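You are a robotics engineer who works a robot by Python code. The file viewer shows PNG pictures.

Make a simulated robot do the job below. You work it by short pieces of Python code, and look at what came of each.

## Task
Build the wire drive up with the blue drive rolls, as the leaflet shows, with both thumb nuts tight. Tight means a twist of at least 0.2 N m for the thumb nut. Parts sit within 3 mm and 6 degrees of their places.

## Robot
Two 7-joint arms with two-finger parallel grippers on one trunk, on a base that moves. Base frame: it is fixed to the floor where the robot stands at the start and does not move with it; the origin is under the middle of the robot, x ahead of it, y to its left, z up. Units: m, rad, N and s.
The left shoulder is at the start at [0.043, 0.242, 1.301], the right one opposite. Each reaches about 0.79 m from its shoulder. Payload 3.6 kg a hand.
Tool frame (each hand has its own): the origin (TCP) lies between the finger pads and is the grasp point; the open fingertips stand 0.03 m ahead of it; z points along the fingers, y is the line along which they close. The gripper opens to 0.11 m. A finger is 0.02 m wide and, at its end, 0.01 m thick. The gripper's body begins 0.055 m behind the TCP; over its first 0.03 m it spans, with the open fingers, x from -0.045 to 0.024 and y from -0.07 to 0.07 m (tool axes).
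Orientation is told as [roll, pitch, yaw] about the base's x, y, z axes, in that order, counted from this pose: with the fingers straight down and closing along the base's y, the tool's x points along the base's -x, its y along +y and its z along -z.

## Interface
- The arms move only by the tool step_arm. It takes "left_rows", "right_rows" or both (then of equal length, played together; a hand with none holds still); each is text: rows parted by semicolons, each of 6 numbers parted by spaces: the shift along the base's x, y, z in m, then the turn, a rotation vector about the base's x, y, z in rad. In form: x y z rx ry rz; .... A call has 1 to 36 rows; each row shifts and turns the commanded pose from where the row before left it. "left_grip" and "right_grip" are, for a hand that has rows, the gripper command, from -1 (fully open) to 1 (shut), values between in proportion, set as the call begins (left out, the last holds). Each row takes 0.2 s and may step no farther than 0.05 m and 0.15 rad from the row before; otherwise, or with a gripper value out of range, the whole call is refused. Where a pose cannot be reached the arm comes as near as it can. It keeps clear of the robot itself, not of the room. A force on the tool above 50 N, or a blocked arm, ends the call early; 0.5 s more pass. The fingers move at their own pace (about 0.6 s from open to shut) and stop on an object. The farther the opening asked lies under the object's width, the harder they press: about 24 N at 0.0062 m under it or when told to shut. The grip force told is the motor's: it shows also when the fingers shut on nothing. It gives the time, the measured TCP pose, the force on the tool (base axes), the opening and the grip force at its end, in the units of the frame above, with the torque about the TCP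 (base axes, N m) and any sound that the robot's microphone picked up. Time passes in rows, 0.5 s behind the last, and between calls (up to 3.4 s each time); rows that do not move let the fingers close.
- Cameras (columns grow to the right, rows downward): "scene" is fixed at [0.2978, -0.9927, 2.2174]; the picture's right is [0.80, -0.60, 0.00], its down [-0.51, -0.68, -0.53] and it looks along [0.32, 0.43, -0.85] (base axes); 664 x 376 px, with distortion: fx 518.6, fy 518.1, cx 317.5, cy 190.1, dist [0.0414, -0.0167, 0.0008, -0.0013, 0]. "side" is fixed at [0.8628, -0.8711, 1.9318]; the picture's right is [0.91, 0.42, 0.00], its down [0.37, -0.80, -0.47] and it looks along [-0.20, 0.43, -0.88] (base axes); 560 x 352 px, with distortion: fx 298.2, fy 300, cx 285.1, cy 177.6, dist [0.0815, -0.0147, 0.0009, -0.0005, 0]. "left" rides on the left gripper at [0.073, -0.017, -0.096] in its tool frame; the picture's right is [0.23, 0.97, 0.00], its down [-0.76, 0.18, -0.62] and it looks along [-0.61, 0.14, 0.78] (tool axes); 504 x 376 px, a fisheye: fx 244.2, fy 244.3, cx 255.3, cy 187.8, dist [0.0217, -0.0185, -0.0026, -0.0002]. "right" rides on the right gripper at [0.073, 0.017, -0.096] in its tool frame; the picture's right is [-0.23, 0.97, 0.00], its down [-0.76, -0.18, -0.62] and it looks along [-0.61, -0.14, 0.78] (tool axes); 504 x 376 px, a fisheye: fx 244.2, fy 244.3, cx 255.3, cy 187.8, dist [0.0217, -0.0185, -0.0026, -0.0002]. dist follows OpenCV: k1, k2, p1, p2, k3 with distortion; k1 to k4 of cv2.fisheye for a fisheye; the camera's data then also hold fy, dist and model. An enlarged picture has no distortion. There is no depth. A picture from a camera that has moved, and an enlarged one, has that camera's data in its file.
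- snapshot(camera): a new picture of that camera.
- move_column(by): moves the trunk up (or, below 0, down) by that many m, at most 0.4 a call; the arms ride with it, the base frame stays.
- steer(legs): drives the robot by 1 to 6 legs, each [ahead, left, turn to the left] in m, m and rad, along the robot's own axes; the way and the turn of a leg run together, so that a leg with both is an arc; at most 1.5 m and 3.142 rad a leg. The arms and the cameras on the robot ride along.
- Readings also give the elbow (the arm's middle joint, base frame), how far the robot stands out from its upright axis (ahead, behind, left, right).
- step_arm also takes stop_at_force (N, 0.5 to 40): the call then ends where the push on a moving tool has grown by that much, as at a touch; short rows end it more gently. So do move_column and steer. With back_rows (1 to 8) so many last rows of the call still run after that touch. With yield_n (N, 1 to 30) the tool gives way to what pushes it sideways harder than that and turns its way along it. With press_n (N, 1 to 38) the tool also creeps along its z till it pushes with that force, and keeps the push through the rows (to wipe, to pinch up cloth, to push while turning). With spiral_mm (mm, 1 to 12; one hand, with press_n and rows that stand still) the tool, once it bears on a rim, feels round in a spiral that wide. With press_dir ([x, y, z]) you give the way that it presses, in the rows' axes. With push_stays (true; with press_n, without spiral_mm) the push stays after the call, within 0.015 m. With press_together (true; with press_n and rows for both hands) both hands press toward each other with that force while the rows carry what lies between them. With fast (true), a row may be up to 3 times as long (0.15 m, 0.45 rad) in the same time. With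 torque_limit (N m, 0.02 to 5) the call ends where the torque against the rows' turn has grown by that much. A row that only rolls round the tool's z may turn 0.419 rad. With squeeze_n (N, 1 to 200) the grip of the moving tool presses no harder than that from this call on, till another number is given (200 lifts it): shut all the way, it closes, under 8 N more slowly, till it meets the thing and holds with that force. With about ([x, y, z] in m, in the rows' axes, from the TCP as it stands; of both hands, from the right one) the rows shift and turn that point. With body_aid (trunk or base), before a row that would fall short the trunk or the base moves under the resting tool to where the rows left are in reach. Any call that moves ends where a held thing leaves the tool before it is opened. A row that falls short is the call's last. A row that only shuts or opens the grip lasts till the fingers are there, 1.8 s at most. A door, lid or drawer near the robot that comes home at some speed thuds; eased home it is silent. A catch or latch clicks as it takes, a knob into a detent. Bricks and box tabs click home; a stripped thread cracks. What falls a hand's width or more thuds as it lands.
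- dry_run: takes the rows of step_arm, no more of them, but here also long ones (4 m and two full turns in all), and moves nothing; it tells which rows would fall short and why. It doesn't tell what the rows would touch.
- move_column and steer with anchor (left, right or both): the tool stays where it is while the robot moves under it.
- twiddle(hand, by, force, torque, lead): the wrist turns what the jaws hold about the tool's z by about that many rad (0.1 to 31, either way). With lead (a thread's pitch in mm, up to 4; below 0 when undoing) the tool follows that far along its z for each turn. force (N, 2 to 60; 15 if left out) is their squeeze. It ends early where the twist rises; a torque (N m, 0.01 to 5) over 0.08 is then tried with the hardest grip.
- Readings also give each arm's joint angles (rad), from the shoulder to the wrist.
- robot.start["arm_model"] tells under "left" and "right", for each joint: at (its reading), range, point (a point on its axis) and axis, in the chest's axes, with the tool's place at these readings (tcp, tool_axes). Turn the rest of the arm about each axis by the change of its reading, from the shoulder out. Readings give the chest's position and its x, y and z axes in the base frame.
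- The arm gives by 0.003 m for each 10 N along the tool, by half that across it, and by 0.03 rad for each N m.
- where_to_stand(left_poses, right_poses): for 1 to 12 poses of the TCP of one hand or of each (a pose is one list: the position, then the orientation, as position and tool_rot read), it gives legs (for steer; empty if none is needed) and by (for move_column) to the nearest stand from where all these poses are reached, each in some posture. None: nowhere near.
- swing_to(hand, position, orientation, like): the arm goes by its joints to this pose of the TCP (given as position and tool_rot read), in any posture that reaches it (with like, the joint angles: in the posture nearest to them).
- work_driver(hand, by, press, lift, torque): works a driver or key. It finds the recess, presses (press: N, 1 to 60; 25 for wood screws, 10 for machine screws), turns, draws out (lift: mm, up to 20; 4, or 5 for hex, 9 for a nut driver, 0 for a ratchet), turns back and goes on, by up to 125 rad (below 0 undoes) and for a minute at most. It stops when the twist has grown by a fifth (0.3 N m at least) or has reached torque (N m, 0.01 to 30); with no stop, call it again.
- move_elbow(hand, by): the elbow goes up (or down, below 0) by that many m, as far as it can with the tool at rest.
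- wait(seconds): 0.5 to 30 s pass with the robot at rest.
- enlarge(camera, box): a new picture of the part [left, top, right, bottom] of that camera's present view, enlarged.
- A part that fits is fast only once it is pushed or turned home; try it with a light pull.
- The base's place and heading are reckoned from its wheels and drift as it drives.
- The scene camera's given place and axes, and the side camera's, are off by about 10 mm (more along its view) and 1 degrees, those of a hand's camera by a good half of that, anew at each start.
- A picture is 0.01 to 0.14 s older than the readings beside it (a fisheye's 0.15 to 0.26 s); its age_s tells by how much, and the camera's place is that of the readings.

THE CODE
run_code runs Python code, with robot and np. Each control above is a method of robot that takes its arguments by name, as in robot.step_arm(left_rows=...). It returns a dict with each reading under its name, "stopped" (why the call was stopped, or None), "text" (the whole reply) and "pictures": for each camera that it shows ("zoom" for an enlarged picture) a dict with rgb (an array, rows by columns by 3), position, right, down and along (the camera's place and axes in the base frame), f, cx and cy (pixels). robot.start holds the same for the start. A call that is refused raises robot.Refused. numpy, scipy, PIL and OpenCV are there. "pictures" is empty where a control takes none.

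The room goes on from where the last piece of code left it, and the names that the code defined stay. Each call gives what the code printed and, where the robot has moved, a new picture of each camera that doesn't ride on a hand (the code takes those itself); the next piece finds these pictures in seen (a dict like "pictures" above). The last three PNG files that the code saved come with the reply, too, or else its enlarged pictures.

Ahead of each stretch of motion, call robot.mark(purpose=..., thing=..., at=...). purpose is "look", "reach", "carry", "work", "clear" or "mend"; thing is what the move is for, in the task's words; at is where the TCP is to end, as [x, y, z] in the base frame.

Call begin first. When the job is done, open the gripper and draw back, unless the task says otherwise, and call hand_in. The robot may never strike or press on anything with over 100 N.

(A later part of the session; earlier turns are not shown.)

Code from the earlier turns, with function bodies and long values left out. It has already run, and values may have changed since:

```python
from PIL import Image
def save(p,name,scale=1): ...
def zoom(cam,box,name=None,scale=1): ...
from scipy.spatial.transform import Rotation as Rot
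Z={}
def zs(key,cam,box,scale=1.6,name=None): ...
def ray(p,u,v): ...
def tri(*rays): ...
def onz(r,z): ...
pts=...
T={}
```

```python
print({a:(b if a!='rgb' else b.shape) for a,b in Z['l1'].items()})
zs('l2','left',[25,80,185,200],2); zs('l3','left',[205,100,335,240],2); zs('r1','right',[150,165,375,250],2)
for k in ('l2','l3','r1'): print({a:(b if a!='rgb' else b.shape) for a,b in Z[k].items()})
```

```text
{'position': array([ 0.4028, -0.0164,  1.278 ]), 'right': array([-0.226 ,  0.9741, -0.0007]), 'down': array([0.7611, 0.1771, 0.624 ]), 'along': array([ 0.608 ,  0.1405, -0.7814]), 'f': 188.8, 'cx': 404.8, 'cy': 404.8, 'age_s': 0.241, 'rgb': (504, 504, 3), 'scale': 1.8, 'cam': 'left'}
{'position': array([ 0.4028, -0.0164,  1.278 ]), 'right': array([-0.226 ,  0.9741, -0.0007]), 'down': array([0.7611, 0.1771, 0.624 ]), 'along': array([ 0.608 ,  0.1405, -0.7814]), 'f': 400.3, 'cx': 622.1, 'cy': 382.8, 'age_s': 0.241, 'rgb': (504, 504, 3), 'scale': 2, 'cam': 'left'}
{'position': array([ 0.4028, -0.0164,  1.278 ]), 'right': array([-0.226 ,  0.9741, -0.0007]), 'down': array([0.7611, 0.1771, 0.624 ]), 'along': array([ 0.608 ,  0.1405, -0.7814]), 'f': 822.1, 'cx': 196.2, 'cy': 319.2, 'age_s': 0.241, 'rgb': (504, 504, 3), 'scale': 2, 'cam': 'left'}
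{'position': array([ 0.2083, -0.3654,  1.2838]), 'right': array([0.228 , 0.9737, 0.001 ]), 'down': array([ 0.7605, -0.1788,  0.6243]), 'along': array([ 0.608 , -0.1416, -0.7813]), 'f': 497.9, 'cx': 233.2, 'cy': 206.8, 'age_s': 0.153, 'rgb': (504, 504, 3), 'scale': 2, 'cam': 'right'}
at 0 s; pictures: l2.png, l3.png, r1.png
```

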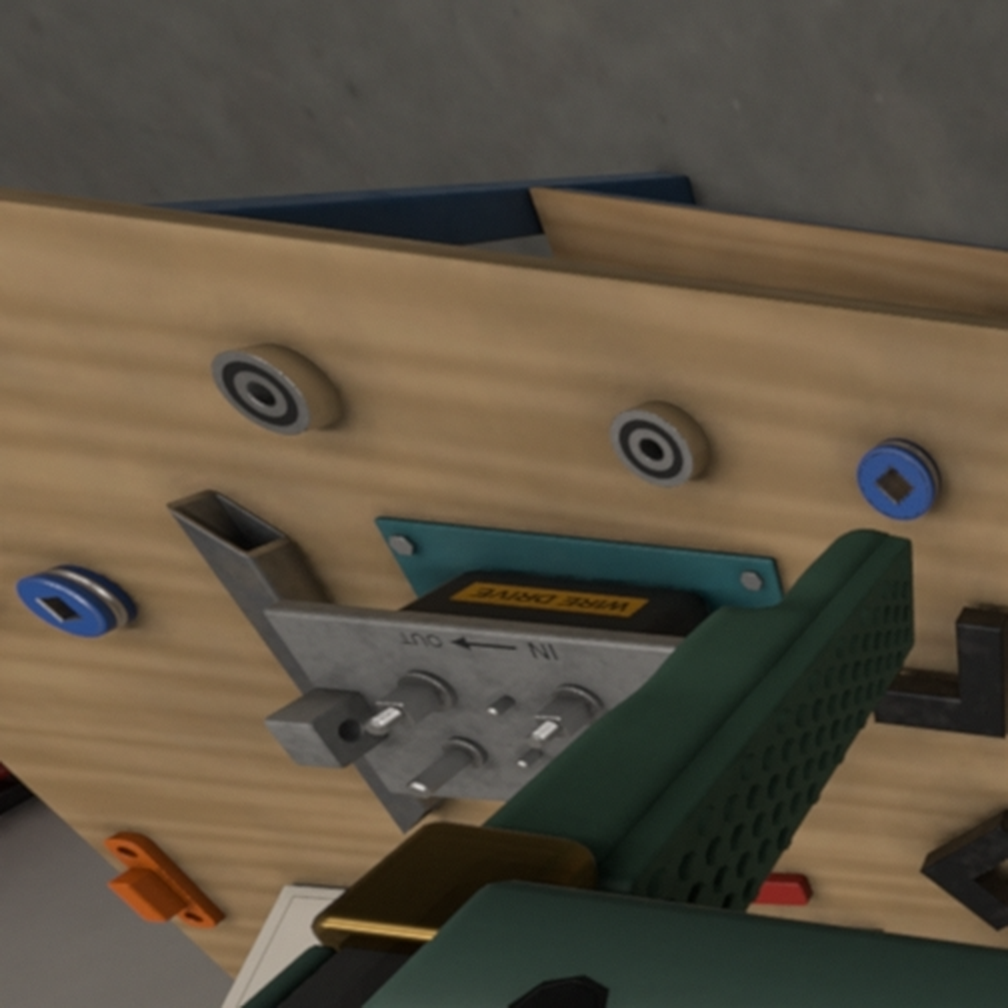

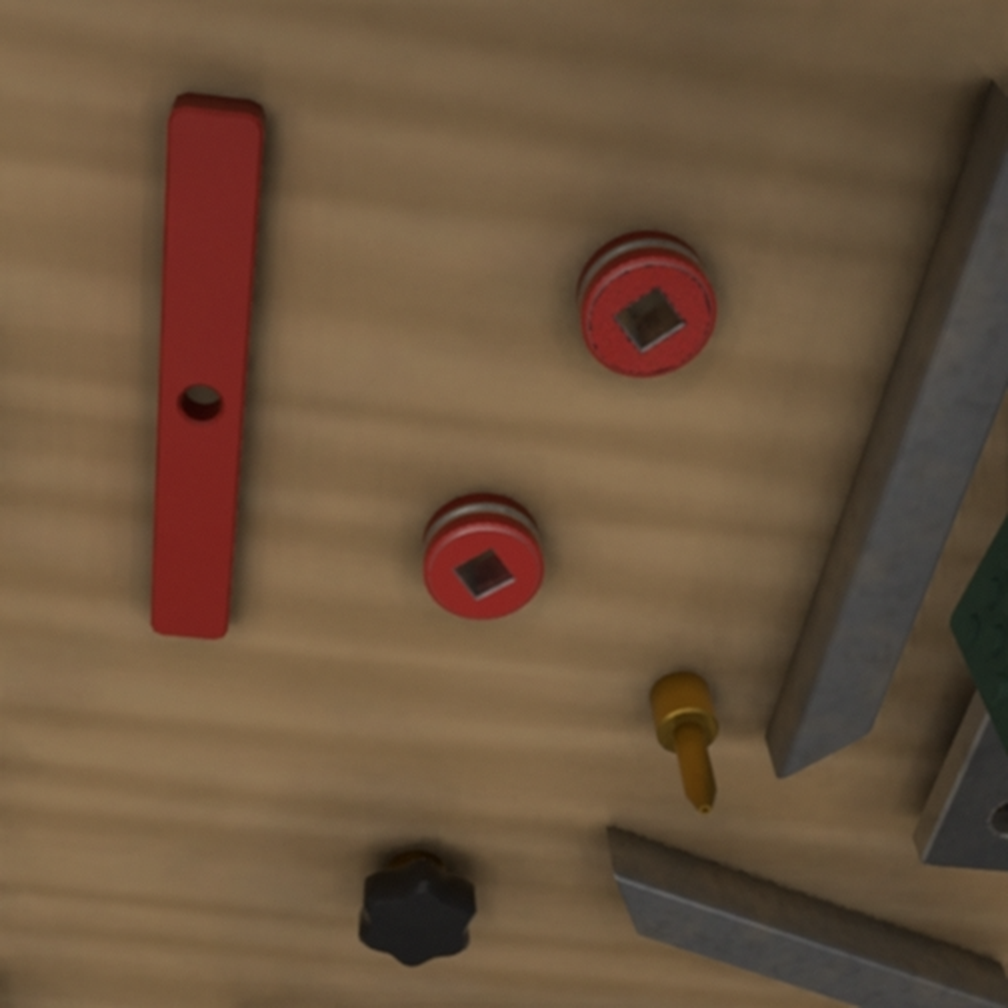

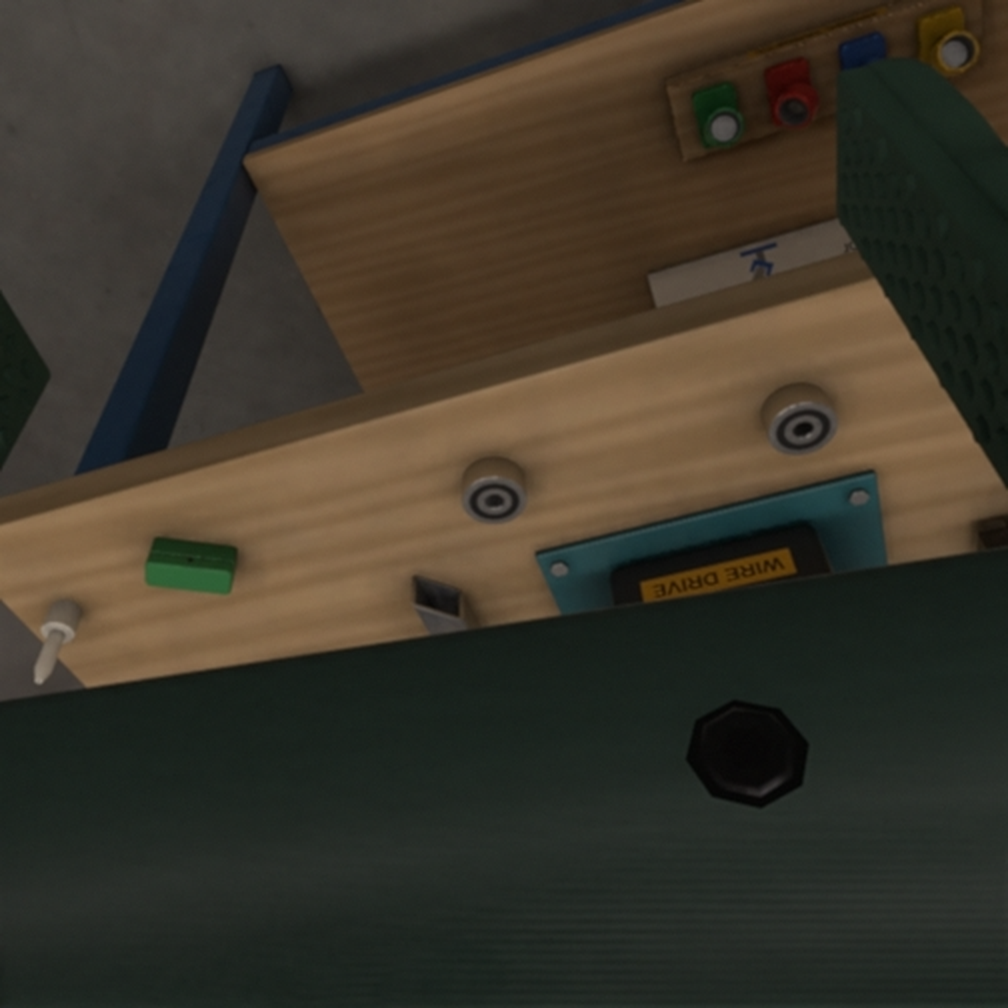

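```python
from scipy.optimize import least_squares
OBS=[]
def ob(key,**kw):
    for n,uv in kw.items():
        OBS[:]=[o for o in OBS if not (o[0]==key and o[1]==n)]
        if uv is not None: OBS.append((key,n,uv[0],uv[1]))
for k,(a,b) in pts.items():
    ob('sd',**{k:a}); ob('dd',**{k:b})
ob('sd',boltINF=(247,299)); ob('dd',boltOUTF=(248,496),bear2=(59,466))
ob('s1',bear2=(81,35),blue2=(567.5,121.5),nut1=(687,228),wtip=(577.5,463.5),green=(367,343))
ob('d1',blue2=(587,261),nut1=(522,438),wtip=(162,432),green=(236,175))
ob('s2',orA=(396,468),orB=(512,360),nut2=(662,117)); ob('d2',orA=(122,242),orB=(349,329),nut2=(793,379))
ob('s3',red1=(320,360),red2=(496,304),redhole2=(530,458),btip=(481,123),star=(716,153))
ob('d3',red1=(258,223),red2=(432,326),redhole2=(276,456),btip=(609,175),star=(765,402))
ob('s4',blue1=(325.5,88),bear1=(470,250),bear2=(706,509),boltOUTF=(811,387),boltINF=(557,136),boltOUTB=(986,244))
ob('d4',blue1=(577,103),bear1=(502,263),bear2=(381,530),boltOUTF=(533,554))
ob('l2',bear2=(261,394),bear1=(651,448),blue1=(895,485),blue2=(57,607),boltOUTF=(401,546),boltINF=(751,581),orA=(127,851),orB=(197,915),axleOUT=(419,787),pinF=(493,711),pinB=(523,764))
ob('l3',red1=(649,319),red2=(485,574),redhole2=(201,402),btip=(704,808),star=(417,920))
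ob('r1',bear2=(494,500),bear1=(803,428),boltOUTF=(560,569),boltINF=(859,497),wtip=(39,681),green=(190,575))
CAMS=['scene','side','left','right']
CAL={c:np.zeros(6) for c in CAMS}
DRIFT={0:np.zeros(3)}
EPOCH=0
def camM(p): 
    M=np.array([p['right'],p['down'],p['along']],float).T
    U,_,Vt=np.linalg.svd(M); return U@Vt
def drift_T(d):
    R=Rot.from_rotvec([0,0,d[2]]).as_matrix(); c=np.array([0.7,-0.29,0])
    return R,c-R@c+np.array([d[0],d[1],0])
def campose(p,cal=None,drift=None):
    cal=cal or CAL; drift=drift or DRIFT
    c=cal[p['cam']]
    if '_M' not in p: p['_M']=camM(p)
    M=p['_M']; o=np.array(p['position'],float)+M@c[:3]; M=M@Rot.from_rotvec(c[3:]).as_matrix()
    if p['cam'] in('left','right') and p.get('epoch',0)!=0:
        R,t=drift_T(drift[p['epoch']]); o=R@o+t; M=R@M
    return o,M
def proj(p,X,cal=None,drift=None):
    o,M=campose(p,cal,drift); q=(np.asarray(X)-o)@M; s=p.get('scale',1)
    u=p['cx']+p['f']*q[...,0]/q[...,2]; v=p['cy']+p['f']*q[...,1]/q[...,2]
    return np.stack([(u+.5)*s-.5,(v+.5)*s-.5],-1)
def cray(p,u,v):
    o,M=campose(p); s=p.get('scale',1)
    u=(u+0.5)/s-0.5; v=(v+0.5)/s-0.5
    d=M@np.array([(u-p['cx'])/p['f'],(v-p['cy'])/p['f'],1]); return o,d/np.linalg.norm(d)
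SAMEZ=[('bear1','bear2'),('blue1','blue2'),('red1','red2'),('red1','blue1'),('nut1','nut2'),('orA','orB'),('redhole','redhole2'),('boltOUTF','boltINF'),('boltOUTF','boltOUTB'),('shaftIN','shaftOUT'),('axleIN','axleOUT'),('pinF','pinB'),('colIN','colOUT'),('colaIN','colaOUT')]
P={}
EXTRA=[]
def BA(verbose=True):
    names=sorted({o[1] for o in OBS if sum(1 for q in OBS if q[1]==o[1])>=2})
    eps=[e for e in DRIFT if e!=0]
    x0=np.concatenate([CAL[c] for c in CAMS]+[DRIFT[e] for e in eps]+[P[n] if n in P else tri(*[cray(Z[o[0]],o[2],o[3]) for o in OBS if o[1]==n])[0] for n in names])
    obs=[o for o in OBS if o[1] in names]; keys=sorted({o[0] for o in obs})
    idx={k:[names.index(o[1]) for o in obs if o[0]==k] for k in keys}; uv={k:np.array([o[2:] for o in obs if o[0]==k],float) for k in keys}
    n0=24+3*len(eps)
    def un(x): return {c:x[6*i:6*i+6] for i,c in enumerate(CAMS)},{0:np.zeros(3),**{e:x[24+3*i:27+3*i] for i,e in enumerate(eps)}},x[n0:].reshape(-1,3)
    def f(x):
        cal,dr,X=un(x); r=[]
        for k in keys:
            p=Z[k]; o,M=campose(p,cal,dr); dist=np.linalg.norm(X[idx[k]]-o,axis=1)
            sg=np.sqrt(1.0**2+(0.0002/dist*p['f']*p['scale'])**2)
            r.append(((proj(p,X[idx[k]],cal,dr)-uv[k])/sg[:,None]).ravel())
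        for c in CAMS:
            sg=np.array([.007,.007,.014,.012,.012,.012])*(0.5 if c in('left','right') else 1)
            r.append(cal[c]/sg)
        for e in eps: r.append(dr[e]/np.array([.01,.01,.02]))
        r.append(np.array([(X[names.index(a),2]-X[names.index(b),2])/0.0003 for a,b in SAMEZ if a in names and b in names]))
        D=dict(zip(names,X))
        for e in EXTRA: r.append(np.atleast_1d(e(D,cal,dr)))
        return np.concatenate(r)
    s=least_squares(f,x0,loss='soft_l1',f_scale=1.5,x_scale=0.01)
    cal,dr,X=un(s.x); CAL.update(cal); DRIFT.update(dr); P.update(dict(zip(names,X)))
    cov=np.linalg.inv(s.jac.T@s.jac); sd=np.sqrt(np.diag(cov))
    if verbose:
        print('cost',s.cost,len(s.fun))
        for i,c in enumerate(CAMS): print(c,CAL[c],sd[6*i:6*i+6])
        for e in eps: print('drift',e,DRIFT[e])
        if verbose is True:
            for i,n in enumerate(names): print(n,X[i],sd[n0+3*i:n0+3*i+3])
        for o in obs:
            e=proj(Z[o[0]],P[o[1]])-o[2:]
            if np.linalg.norm(e)>3: print('  res',o,e)
BA()
```

```text
cost 26.055329605735302 234
scene [-0.0021 -0.0029 -0.0043  0.0068  0.0116 -0.0057] [0.0047 0.0041 0.0094 0.0027 0.003  0.0038]
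side [-0.0042  0.0038 -0.0134  0.0001 -0.0031 -0.0091] [0.0046 0.0045 0.008  0.0024 0.0036 0.0042]
left [-0.0005 -0.0035 -0.0023  0.0044  0.0067  0.0051] [0.0031 0.0033 0.0047 0.0034 0.0031 0.0033]
right [ 0.0028  0.0025  0.0048 -0.0013  0.0043  0.0037] [0.0032 0.0032 0.0044 0.0049 0.0047 0.0036]
axleIN [ 0.7226 -0.2789  0.9787] [0.0047 0.003  0.0049]
axleOUT [ 0.7299 -0.3471  0.9786] [0.0047 0.0031 0.0049]
bear1 [ 0.5784 -0.2652  0.8796] [0.0042 0.0029 0.0054]
bear2 [ 0.5919 -0.4338  0.8795] [0.0042 0.0032 0.0054]
blue1 [ 0.5705 -0.1526  0.8797] [0.0043 0.0029 0.0054]
blue2 [ 0.7397 -0.5948  0.8798] [0.0049 0.0041 0.0054]
boltINF [ 0.6449 -0.2333  0.8712] [0.0045 0.0029 0.0054]
boltOUTB [ 0.7702 -0.3973  0.8712] [0.005  0.0034 0.0055]
boltOUTF [ 0.6644 -0.4091  0.8712] [0.0045 0.0032 0.0054]
btip [0.7196 0.157  0.9169] [0.0053 0.0043 0.0053]
c_IN_B [ 0.7519 -0.2203  0.9454] [0.0049 0.0032 0.0053]
c_IN_F [ 0.6442 -0.2333  0.9461] [0.0044 0.003  0.0053]
c_OUT_B [ 0.7719 -0.3976  0.9448] [0.0049 0.0034 0.0053]
c_OUT_F [ 0.6638 -0.4105  0.9463] [0.0044 0.0032 0.0053]
colIN [ 0.6855 -0.2829  0.9476] [0.0045 0.003  0.0052]
colOUT [ 0.6928 -0.3504  0.9476] [0.0045 0.0031 0.0052]
colaIN [ 0.7224 -0.2787  0.9486] [0.0047 0.0031 0.0052]
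colaOUT [ 0.7298 -0.347   0.9486] [0.0047 0.0032 0.0052]
green [ 0.6085 -0.622   0.8798] [0.0043 0.0041 0.0054]
holeINin [ 0.7004 -0.2468  0.9611] [0.0046 0.0031 0.0052]
holeOUTout [ 0.7173 -0.4025  0.9606] [0.0046 0.0033 0.0052]
nut1 [ 0.7477 -0.6644  0.8858] [0.0049 0.0045 0.0055]
nut2 [ 1.1416 -0.6395  0.8857] [0.0074 0.0051 0.0055]
orA [ 0.9571 -0.6851  0.87  ] [0.0062 0.0049 0.0056]
orB [ 1.0255 -0.6783  0.8697] [0.0066 0.0051 0.0056]
pinB [ 0.7238 -0.3135  0.9578] [0.0047 0.0031 0.005 ]
pinF [ 0.6917 -0.317   0.9578] [0.0045 0.003  0.005 ]
red1 [0.5834 0.0987 0.8797] [0.0047 0.0039 0.0055]
red2 [0.6746 0.0774 0.8797] [0.005  0.0038 0.0055]
redhole [ 0.9113 -0.313   0.8734] [0.0059 0.0035 0.0055]
redhole2 [ 0.6391 -0.0143  0.8734] [0.0047 0.0034 0.0055]
shaftIN [ 0.6853 -0.2835  0.9791] [0.0045 0.003  0.005 ]
shaftOUT [ 0.6927 -0.3512  0.9791] [0.0045 0.0031 0.005 ]
star [0.819  0.0914 0.8878] [0.0057 0.0041 0.0055]
wtip [ 0.638  -0.7225  0.9162] [0.0045 0.0047 0.0053]
at 0 s; pictures: none, as the robot has not moved
```

```python
zs('s5','scene',[300,50,520,376],1.6); zs('d5','side',[215,130,460,352],1.8)
zs('g1','side',[255,0,325,70],1.8)
```

```text
at 0 s; pictures: s5.png, d5.png, g1.png
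```

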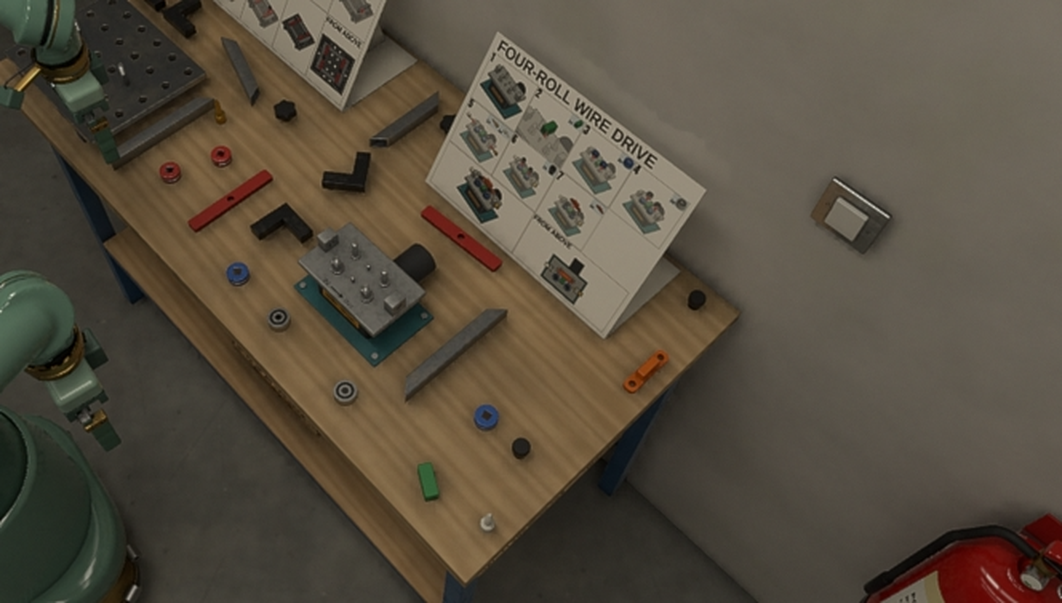

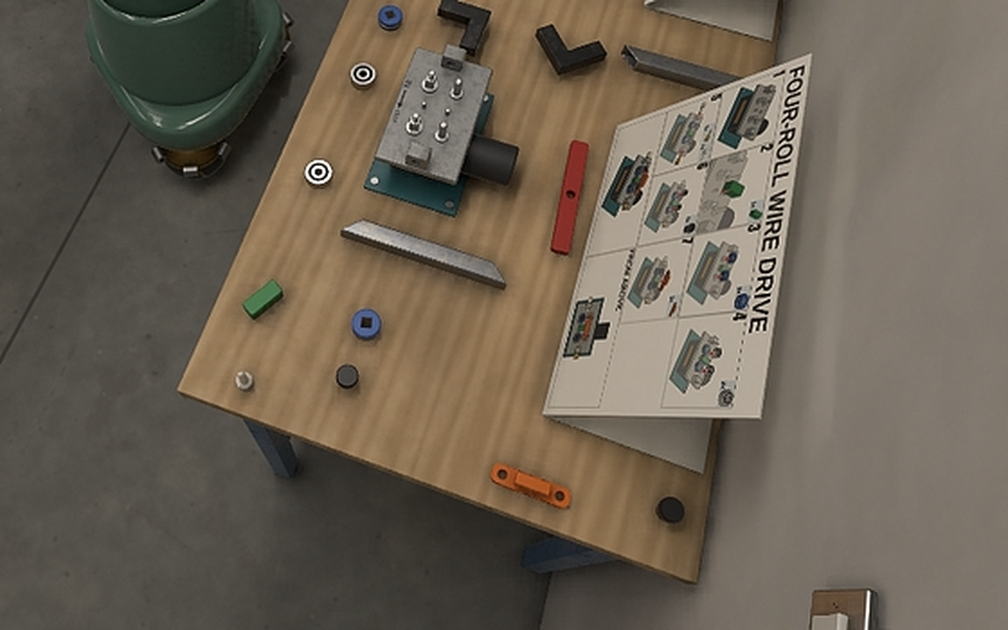

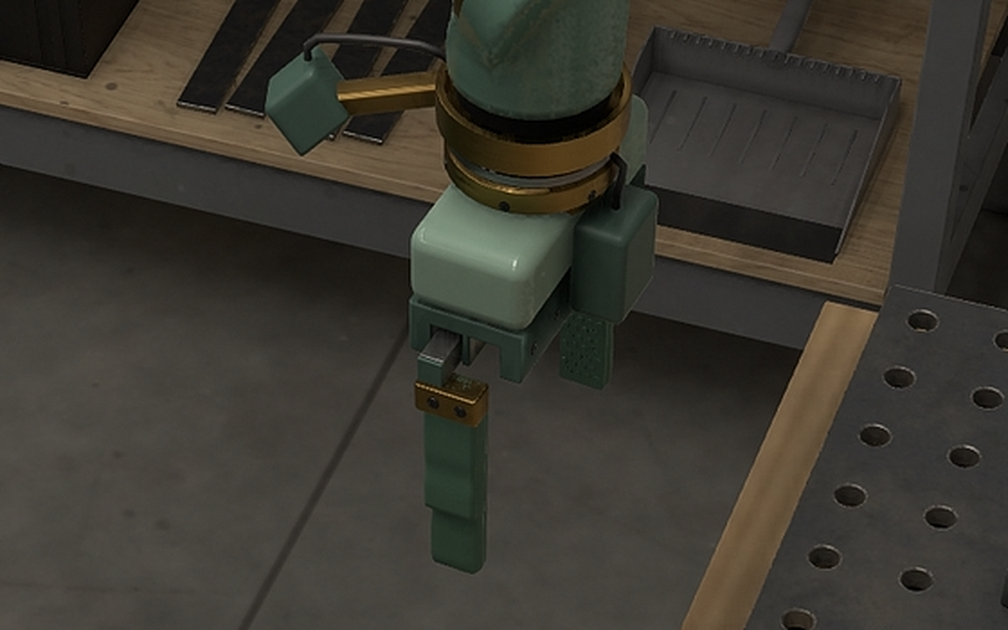

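```python
ob('s5',tFR=(467,584),tBR=(740,314),lfFR=(604,337),lfTR=(707,190),lfTL=(498,32),lfFL=(426,181))
ob('d5',tFR=(178,390),tBR=(697,582),lfFR=(543,414),lfTR=(762,418),lfTL=(812,54),lfFL=(617,126))
BA(2)
for n in ['tFR','tBR','lfFR','lfTR','lfTL','lfFL','blue1','shaftIN']: print(n,P[n])
zt=0.861
print('leaf back',onz(cray(Z['d5'],702,472),zt), 'table left front', onz(cray(Z['d5'],346,0),zt))
print('wall-floor',onz(cray(Z['s5'],756,603),0),onz(cray(Z['s5'],635,490),0))
print('legs',onz(cray(Z['s5'],607,493),0),onz(cray(Z['d5'],290,476),0))
print('bar', [onz(cray(Z['d5'],*q),zt+.02) for q in [(342,232),(364,219),(505,285)]])
zs('g2','scene',[105,235,175,305],1.6); zs('g3','side',[150,65,205,125],1.8); zs('g4','scene',[100,75,170,145],1.6)
```

```text
cost 28.326659579284236 258
scene [-0.0023 -0.0029 -0.0047  0.0068  0.0119 -0.0059] [0.0047 0.0041 0.0094 0.0027 0.003  0.0038]
side [-0.0043  0.0036 -0.0139 -0.0004 -0.0028 -0.0093] [0.0046 0.0045 0.0081 0.0023 0.0035 0.0042]
left [-0.0006 -0.0035 -0.002   0.0042  0.0069  0.0051] [0.0031 0.0033 0.0047 0.0034 0.0031 0.0033]
right [ 0.0028  0.0025  0.005  -0.0013  0.0043  0.0037] [0.0032 0.0032 0.0044 0.0049 0.0047 0.0036]
tFR [ 0.5664 -0.7658  0.8569]
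tBR [ 1.1966 -0.6938  0.8514]
lfFR [ 0.9771 -0.6003  0.871 ]
lfTR [ 1.1315 -0.5839  1.123 ]
lfTL [ 1.0886 -0.1643  1.1251]
lfFL [ 0.9365 -0.1824  0.8698]
blue1 [ 0.5708 -0.1526  0.8794]
shaftIN [ 0.6856 -0.2835  0.9789]
leaf back [ 1.1684 -0.58    0.861 ] table left front [ 0.4923 -0.1448  0.861 ]
wall-floor [ 1.2312 -1.047   0.    ] [ 1.1944 -0.6946  0.    ]
legs [ 1.1355 -0.66    0.    ] [ 0.6352 -0.7222  0.    ]
bar [array([ 0.66  , -0.4996,  0.881 ]), array([ 0.678 , -0.4704,  0.881 ]), array([ 0.8782, -0.4745,  0.881 ])]
at 0 s; pictures: g2.png, g3.png, g4.png
```

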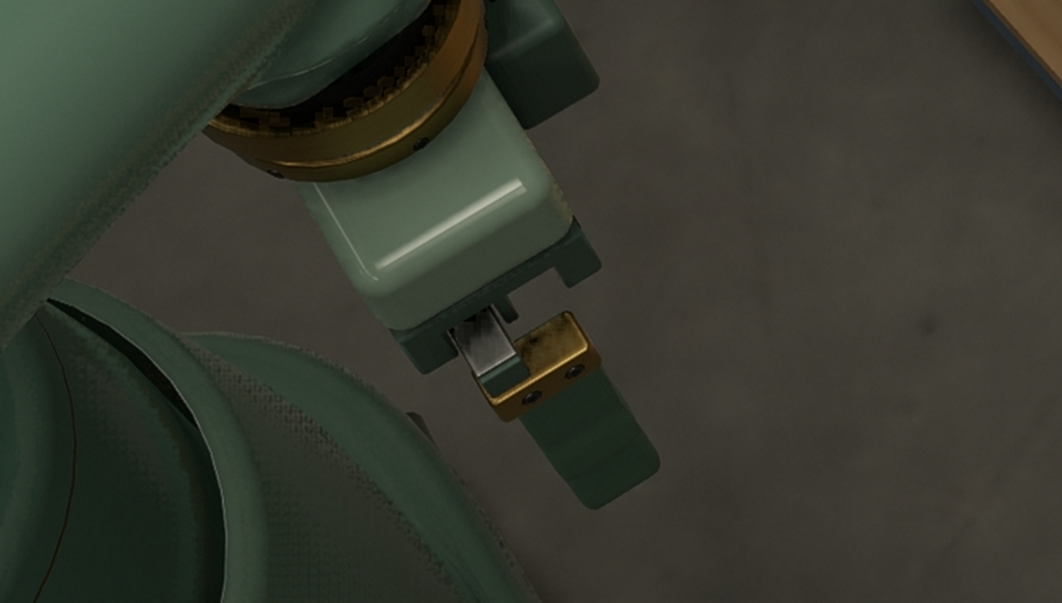

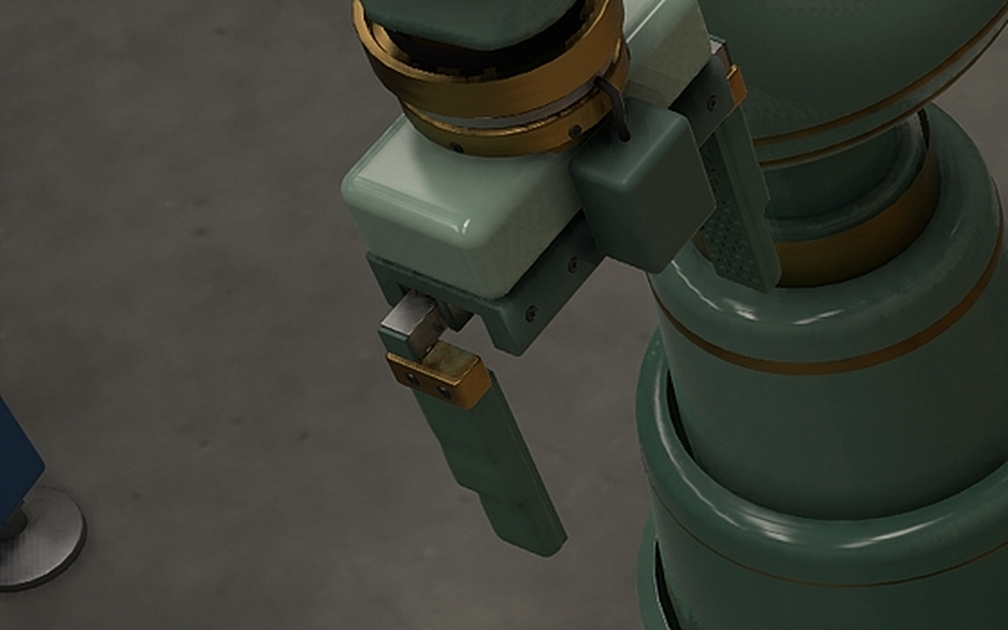

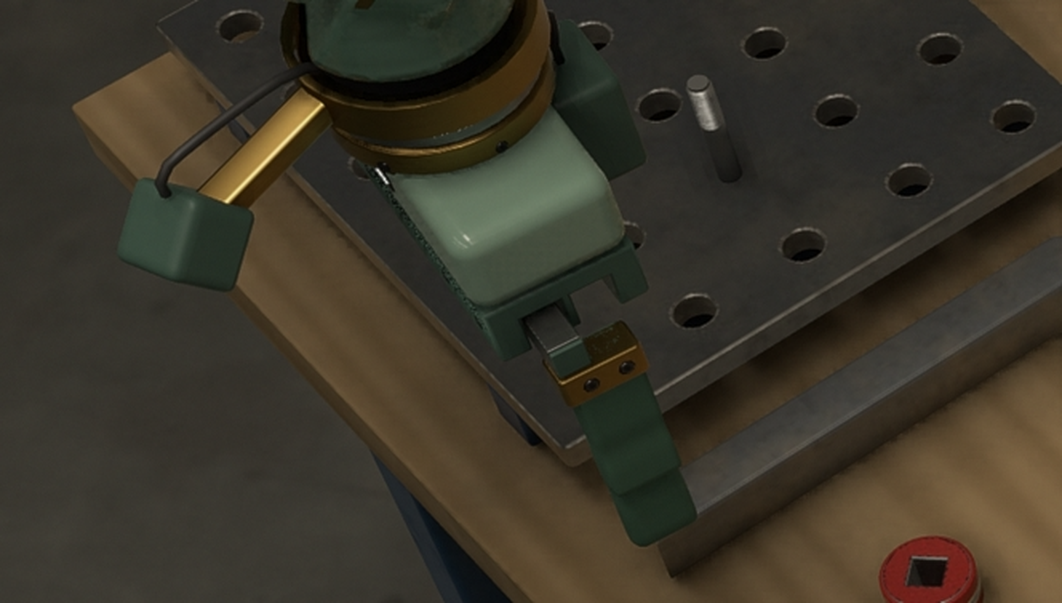

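```python
from PIL import ImageDraw
R0=np.diag([-1.,1,-1])
def rpy2R(rpy): return Rot.from_euler('xyz',rpy).as_matrix()@R0
def R2rpy(R): return Rot.from_matrix(R@R0.T).as_euler('xyz')
def pose(r,h): return np.array(r[h+'_position'],float),rpy2R(r[h+'_tool_rot'])
S0=robot.start
def finger_edges(p,R,w):
    E=[]
    for s in(-1,1):
        ys=(s*w/2,s*(w/2+.01))
        c=[np.array([x,y,z]) for x in(-.01,.01) for y in ys for z in(0.01,.03)]
        for i in range(8):
            for j in range(i):
                if np.count_nonzero(np.abs(c[i]-c[j])>1e-9)==1: E.append((p+R@c[i],p+R@c[j]))
    return E
def overlay(key,edges=(),points=(),name=None,col=(255,255,0),gain=1.0):
    p=Z[key]; im=Image.fromarray(np.clip(np.asarray(p['rgb']).astype(float)*gain,0,255).astype('uint8')); s=p['scale']
    im=im.resize((int(im.width*s),int(im.height*s)),Image.LANCZOS); d=ImageDraw.Draw(im)
    for a,b in edges: d.line([tuple(proj(p,a)),tuple(proj(p,b))],fill=col,width=1)
    for a in points:
        u,v=proj(p,a); d.line([(u-4,v),(u+4,v)],fill=(255,0,255)); d.line([(u,v-4),(u,v+4)],fill=(255,0,255))
    if name: im.save(name)
    return im
ob('g1',LsA=(433,402),LsB=(460,412)); ob('g4',LsA=(591,385),LsB=(627,368)); ob('g2',RsA=(532,398),RsB=(574,372)); ob('g3',RsA=(411,379),RsB=(444,392))
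pl,Rl=pose(S0,'left'); pr,Rr=pose(S0,'right')
def ex_screw(D,cal,dr):
    la,lb,ra,rb=(D['LsA']-pl)@Rl,(D['LsB']-pl)@Rl,(D['RsA']-pr)@Rr,(D['RsB']-pr)@Rr
    return np.r_[la-ra,lb-rb,la[0]+lb[0],la[1:]-lb[1:]]/0.0005
EXTRA[:]=[ex_screw]
BA(2)
print((P['LsA']-pl)@Rl,(P['RsB']-pr)@Rr)
for n in ['tFR','tBR','blue1','shaftIN']: print(n,P[n])
a=overlay('g1',finger_edges(pl,Rl,.11),gain=1.5).crop((330,280,700,630)); b=overlay('g3',finger_edges(pr,Rr,.11),gain=1.5).crop((380,200,820,600))
c=overlay('g4',finger_edges(pl,Rl,.11),gain=1.5).crop((500,280,800,600)); d=overlay('g2',finger_edges(pr,Rr,.11),gain=1.5).crop((450,280,750,560))
def mosaic(ims,name,sc=1):
    W=sum(i.width for i in ims);H=max(i.height for i in ims); m=Image.new('RGB',(W,H));x=0
    for i in ims: m.paste(i,(x,0));x+=i.width
    if sc!=1: m=m.resize((int(W*sc),int(H*sc)),Image.LANCZOS)
    m.save(name)
mosaic([a,b,c,d],'a.png')
zs('lf','left',[100,100,420,240],2); overlay('lf',finger_edges(pl,Rl,.11),name='b.png',gain=1.5)
zs('rf','right',[90,80,420,240],2); overlay('rf',finger_edges(pr,Rr,.11),name='c.png',gain=1.5)
Image.open('a.png').save('a.png');Image.open('b.png').save('b.png');Image.open('c.png').save('c.png')
```

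```text
cost 32.41717168368483 283
scene [-0.0003 -0.0062  0.0089  0.0063  0.012  -0.0046] [0.0033 0.0034 0.0042 0.0016 0.0021 0.0016]
side [-0.0028  0.004  -0.0045 -0.0003 -0.     -0.0093] [0.0028 0.0035 0.0043 0.0022 0.0023 0.0014]
left [-0.0033 -0.0005  0.0036  0.003   0.0061  0.006 ] [0.0032 0.0025 0.0033 0.003  0.0017 0.0014]
right [ 0.0052  0.0055  0.0114 -0.0035  0.0056  0.0045] [0.0037 0.0036 0.0033 0.0053 0.0048 0.0024]
[ 0.0056 -0.0725 -0.0496] [-0.0054 -0.0724 -0.0493]
tFR [ 0.5711 -0.7609  0.8576]
tBR [ 1.1963 -0.6901  0.8518]
blue1 [ 0.5761 -0.1529  0.8803]
shaftIN [ 0.6897 -0.2832  0.9795]
at 0 s; pictures: a.png, b.png, c.png
```

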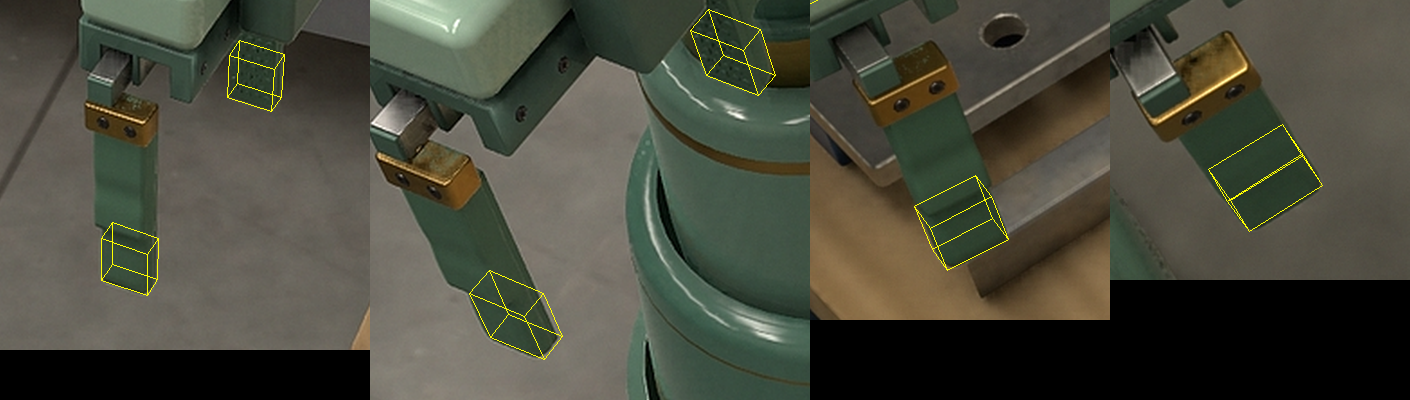

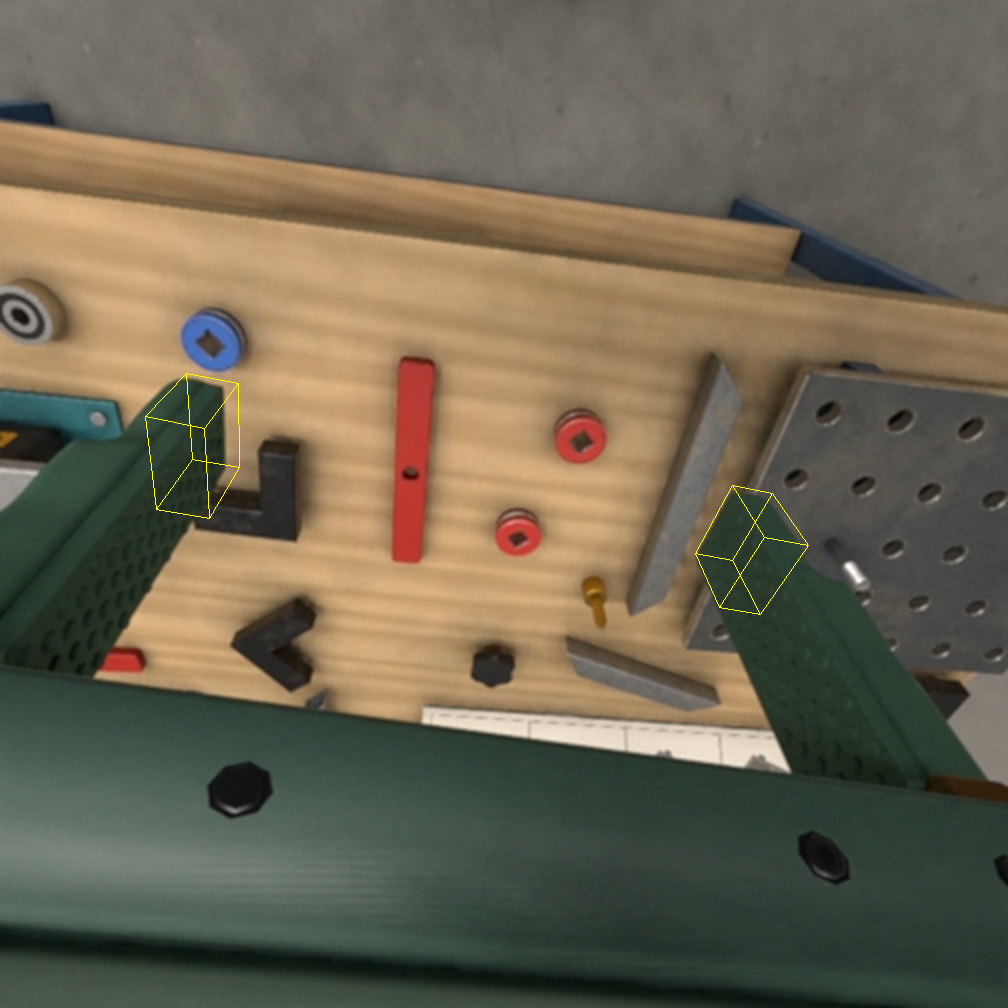

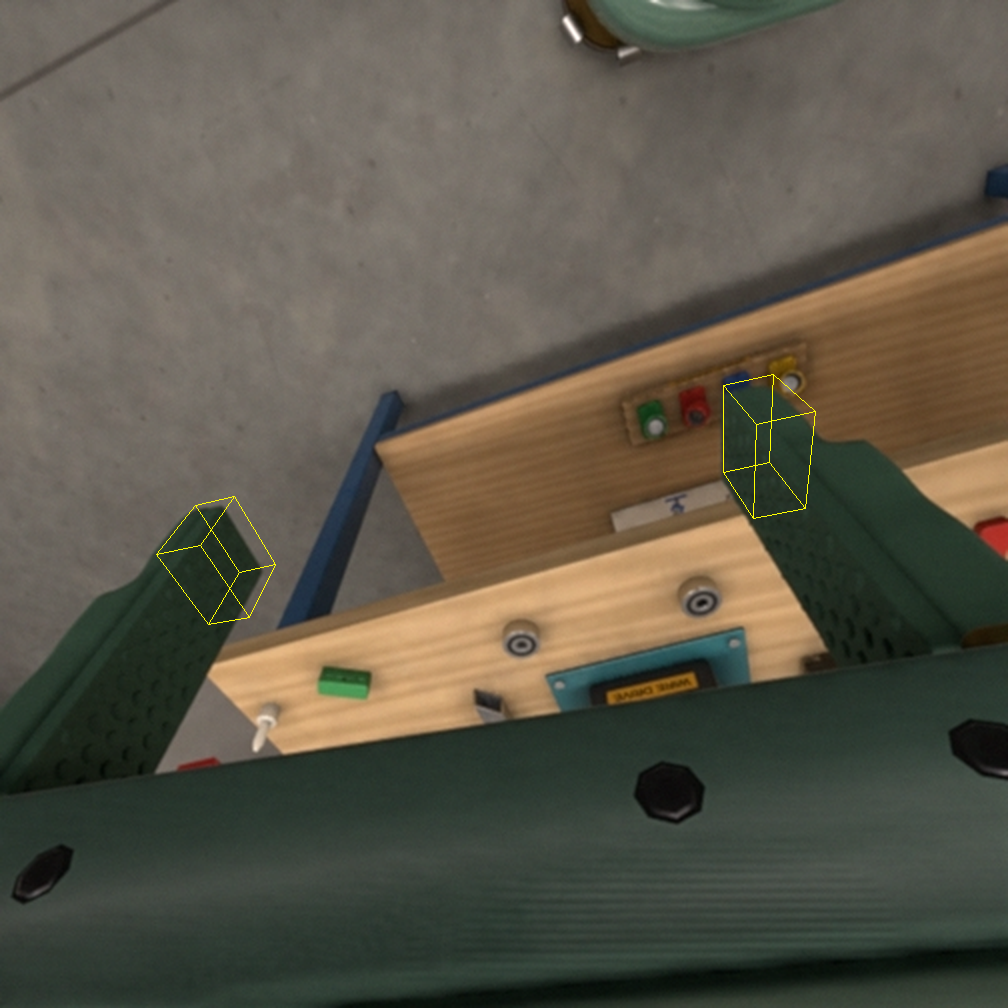

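```python
def boxat(cam,p0,X,half):
    # box in the raw picture round the 3D point X
    p=dict(p0); p['cam']=cam; p['epoch']=EPOCH; p.pop('_M',None)
    o,M=campose(p); q=(np.asarray(X)-o)@M
    if cam in('left','right'):
        r=np.hypot(q[0],q[1]); th=np.arctan2(r,q[2]); k=p['dist']; td=th*(1+k[0]*th**2+k[1]*th**4+k[2]*th**6+k[3]*th**8)
        u=p['cx']+p['f']*td*q[0]/r; v=p['cy']+p['f']*td*q[1]/r
    else:
        x,y=q[0]/q[2],q[1]/q[2]; r2=x*x+y*y; k=p['dist']; g=1+k[0]*r2+k[1]*r2*r2
        u=p['cx']+p['f']*x*g; v=p['cy']+p['f']*y*g
    H,W=p['rgb'].shape[:2]
    hx,hy=(half,half) if np.isscalar(half) else half
    return [int(max(0,u-hx)),int(max(0,v-hy)),int(min(W,u+hx)),int(min(H,v+hy))]
RAW={'scene':S0['pictures']['scene'],'side':S0['pictures']['side']}
def zat(key,cam,X,half,scale=2,raw=None,sv=True):
    if cam in('left','right'): raw=raw or robot.snapshot(camera=cam)['pictures'][cam]
    else: raw=RAW[cam]
    p=dict(zoom(cam,boxat(cam,raw,X,half))); p['scale']=scale; p['cam']=cam; p['epoch']=EPOCH; Z[key]=p
    if sv: save(p,key+'.png',scale)
    return p
ims=[]
for h,(p_,R_) in (('left',(pl,Rl)),('right',(pr,Rr))):
    row=[]
    for s in(-1,1):
        k=f'tip{h[0]}{"m" if s<0 else "p"}'
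        zat(k,h,p_+R_@[0,s*.058,.024],36,1.2,sv=False); row.append(overlay(k,gain=2.2))
    mosaic(row,f'{h}.png')
```

```text
at 0 s; pictures: left.png, right.png
```

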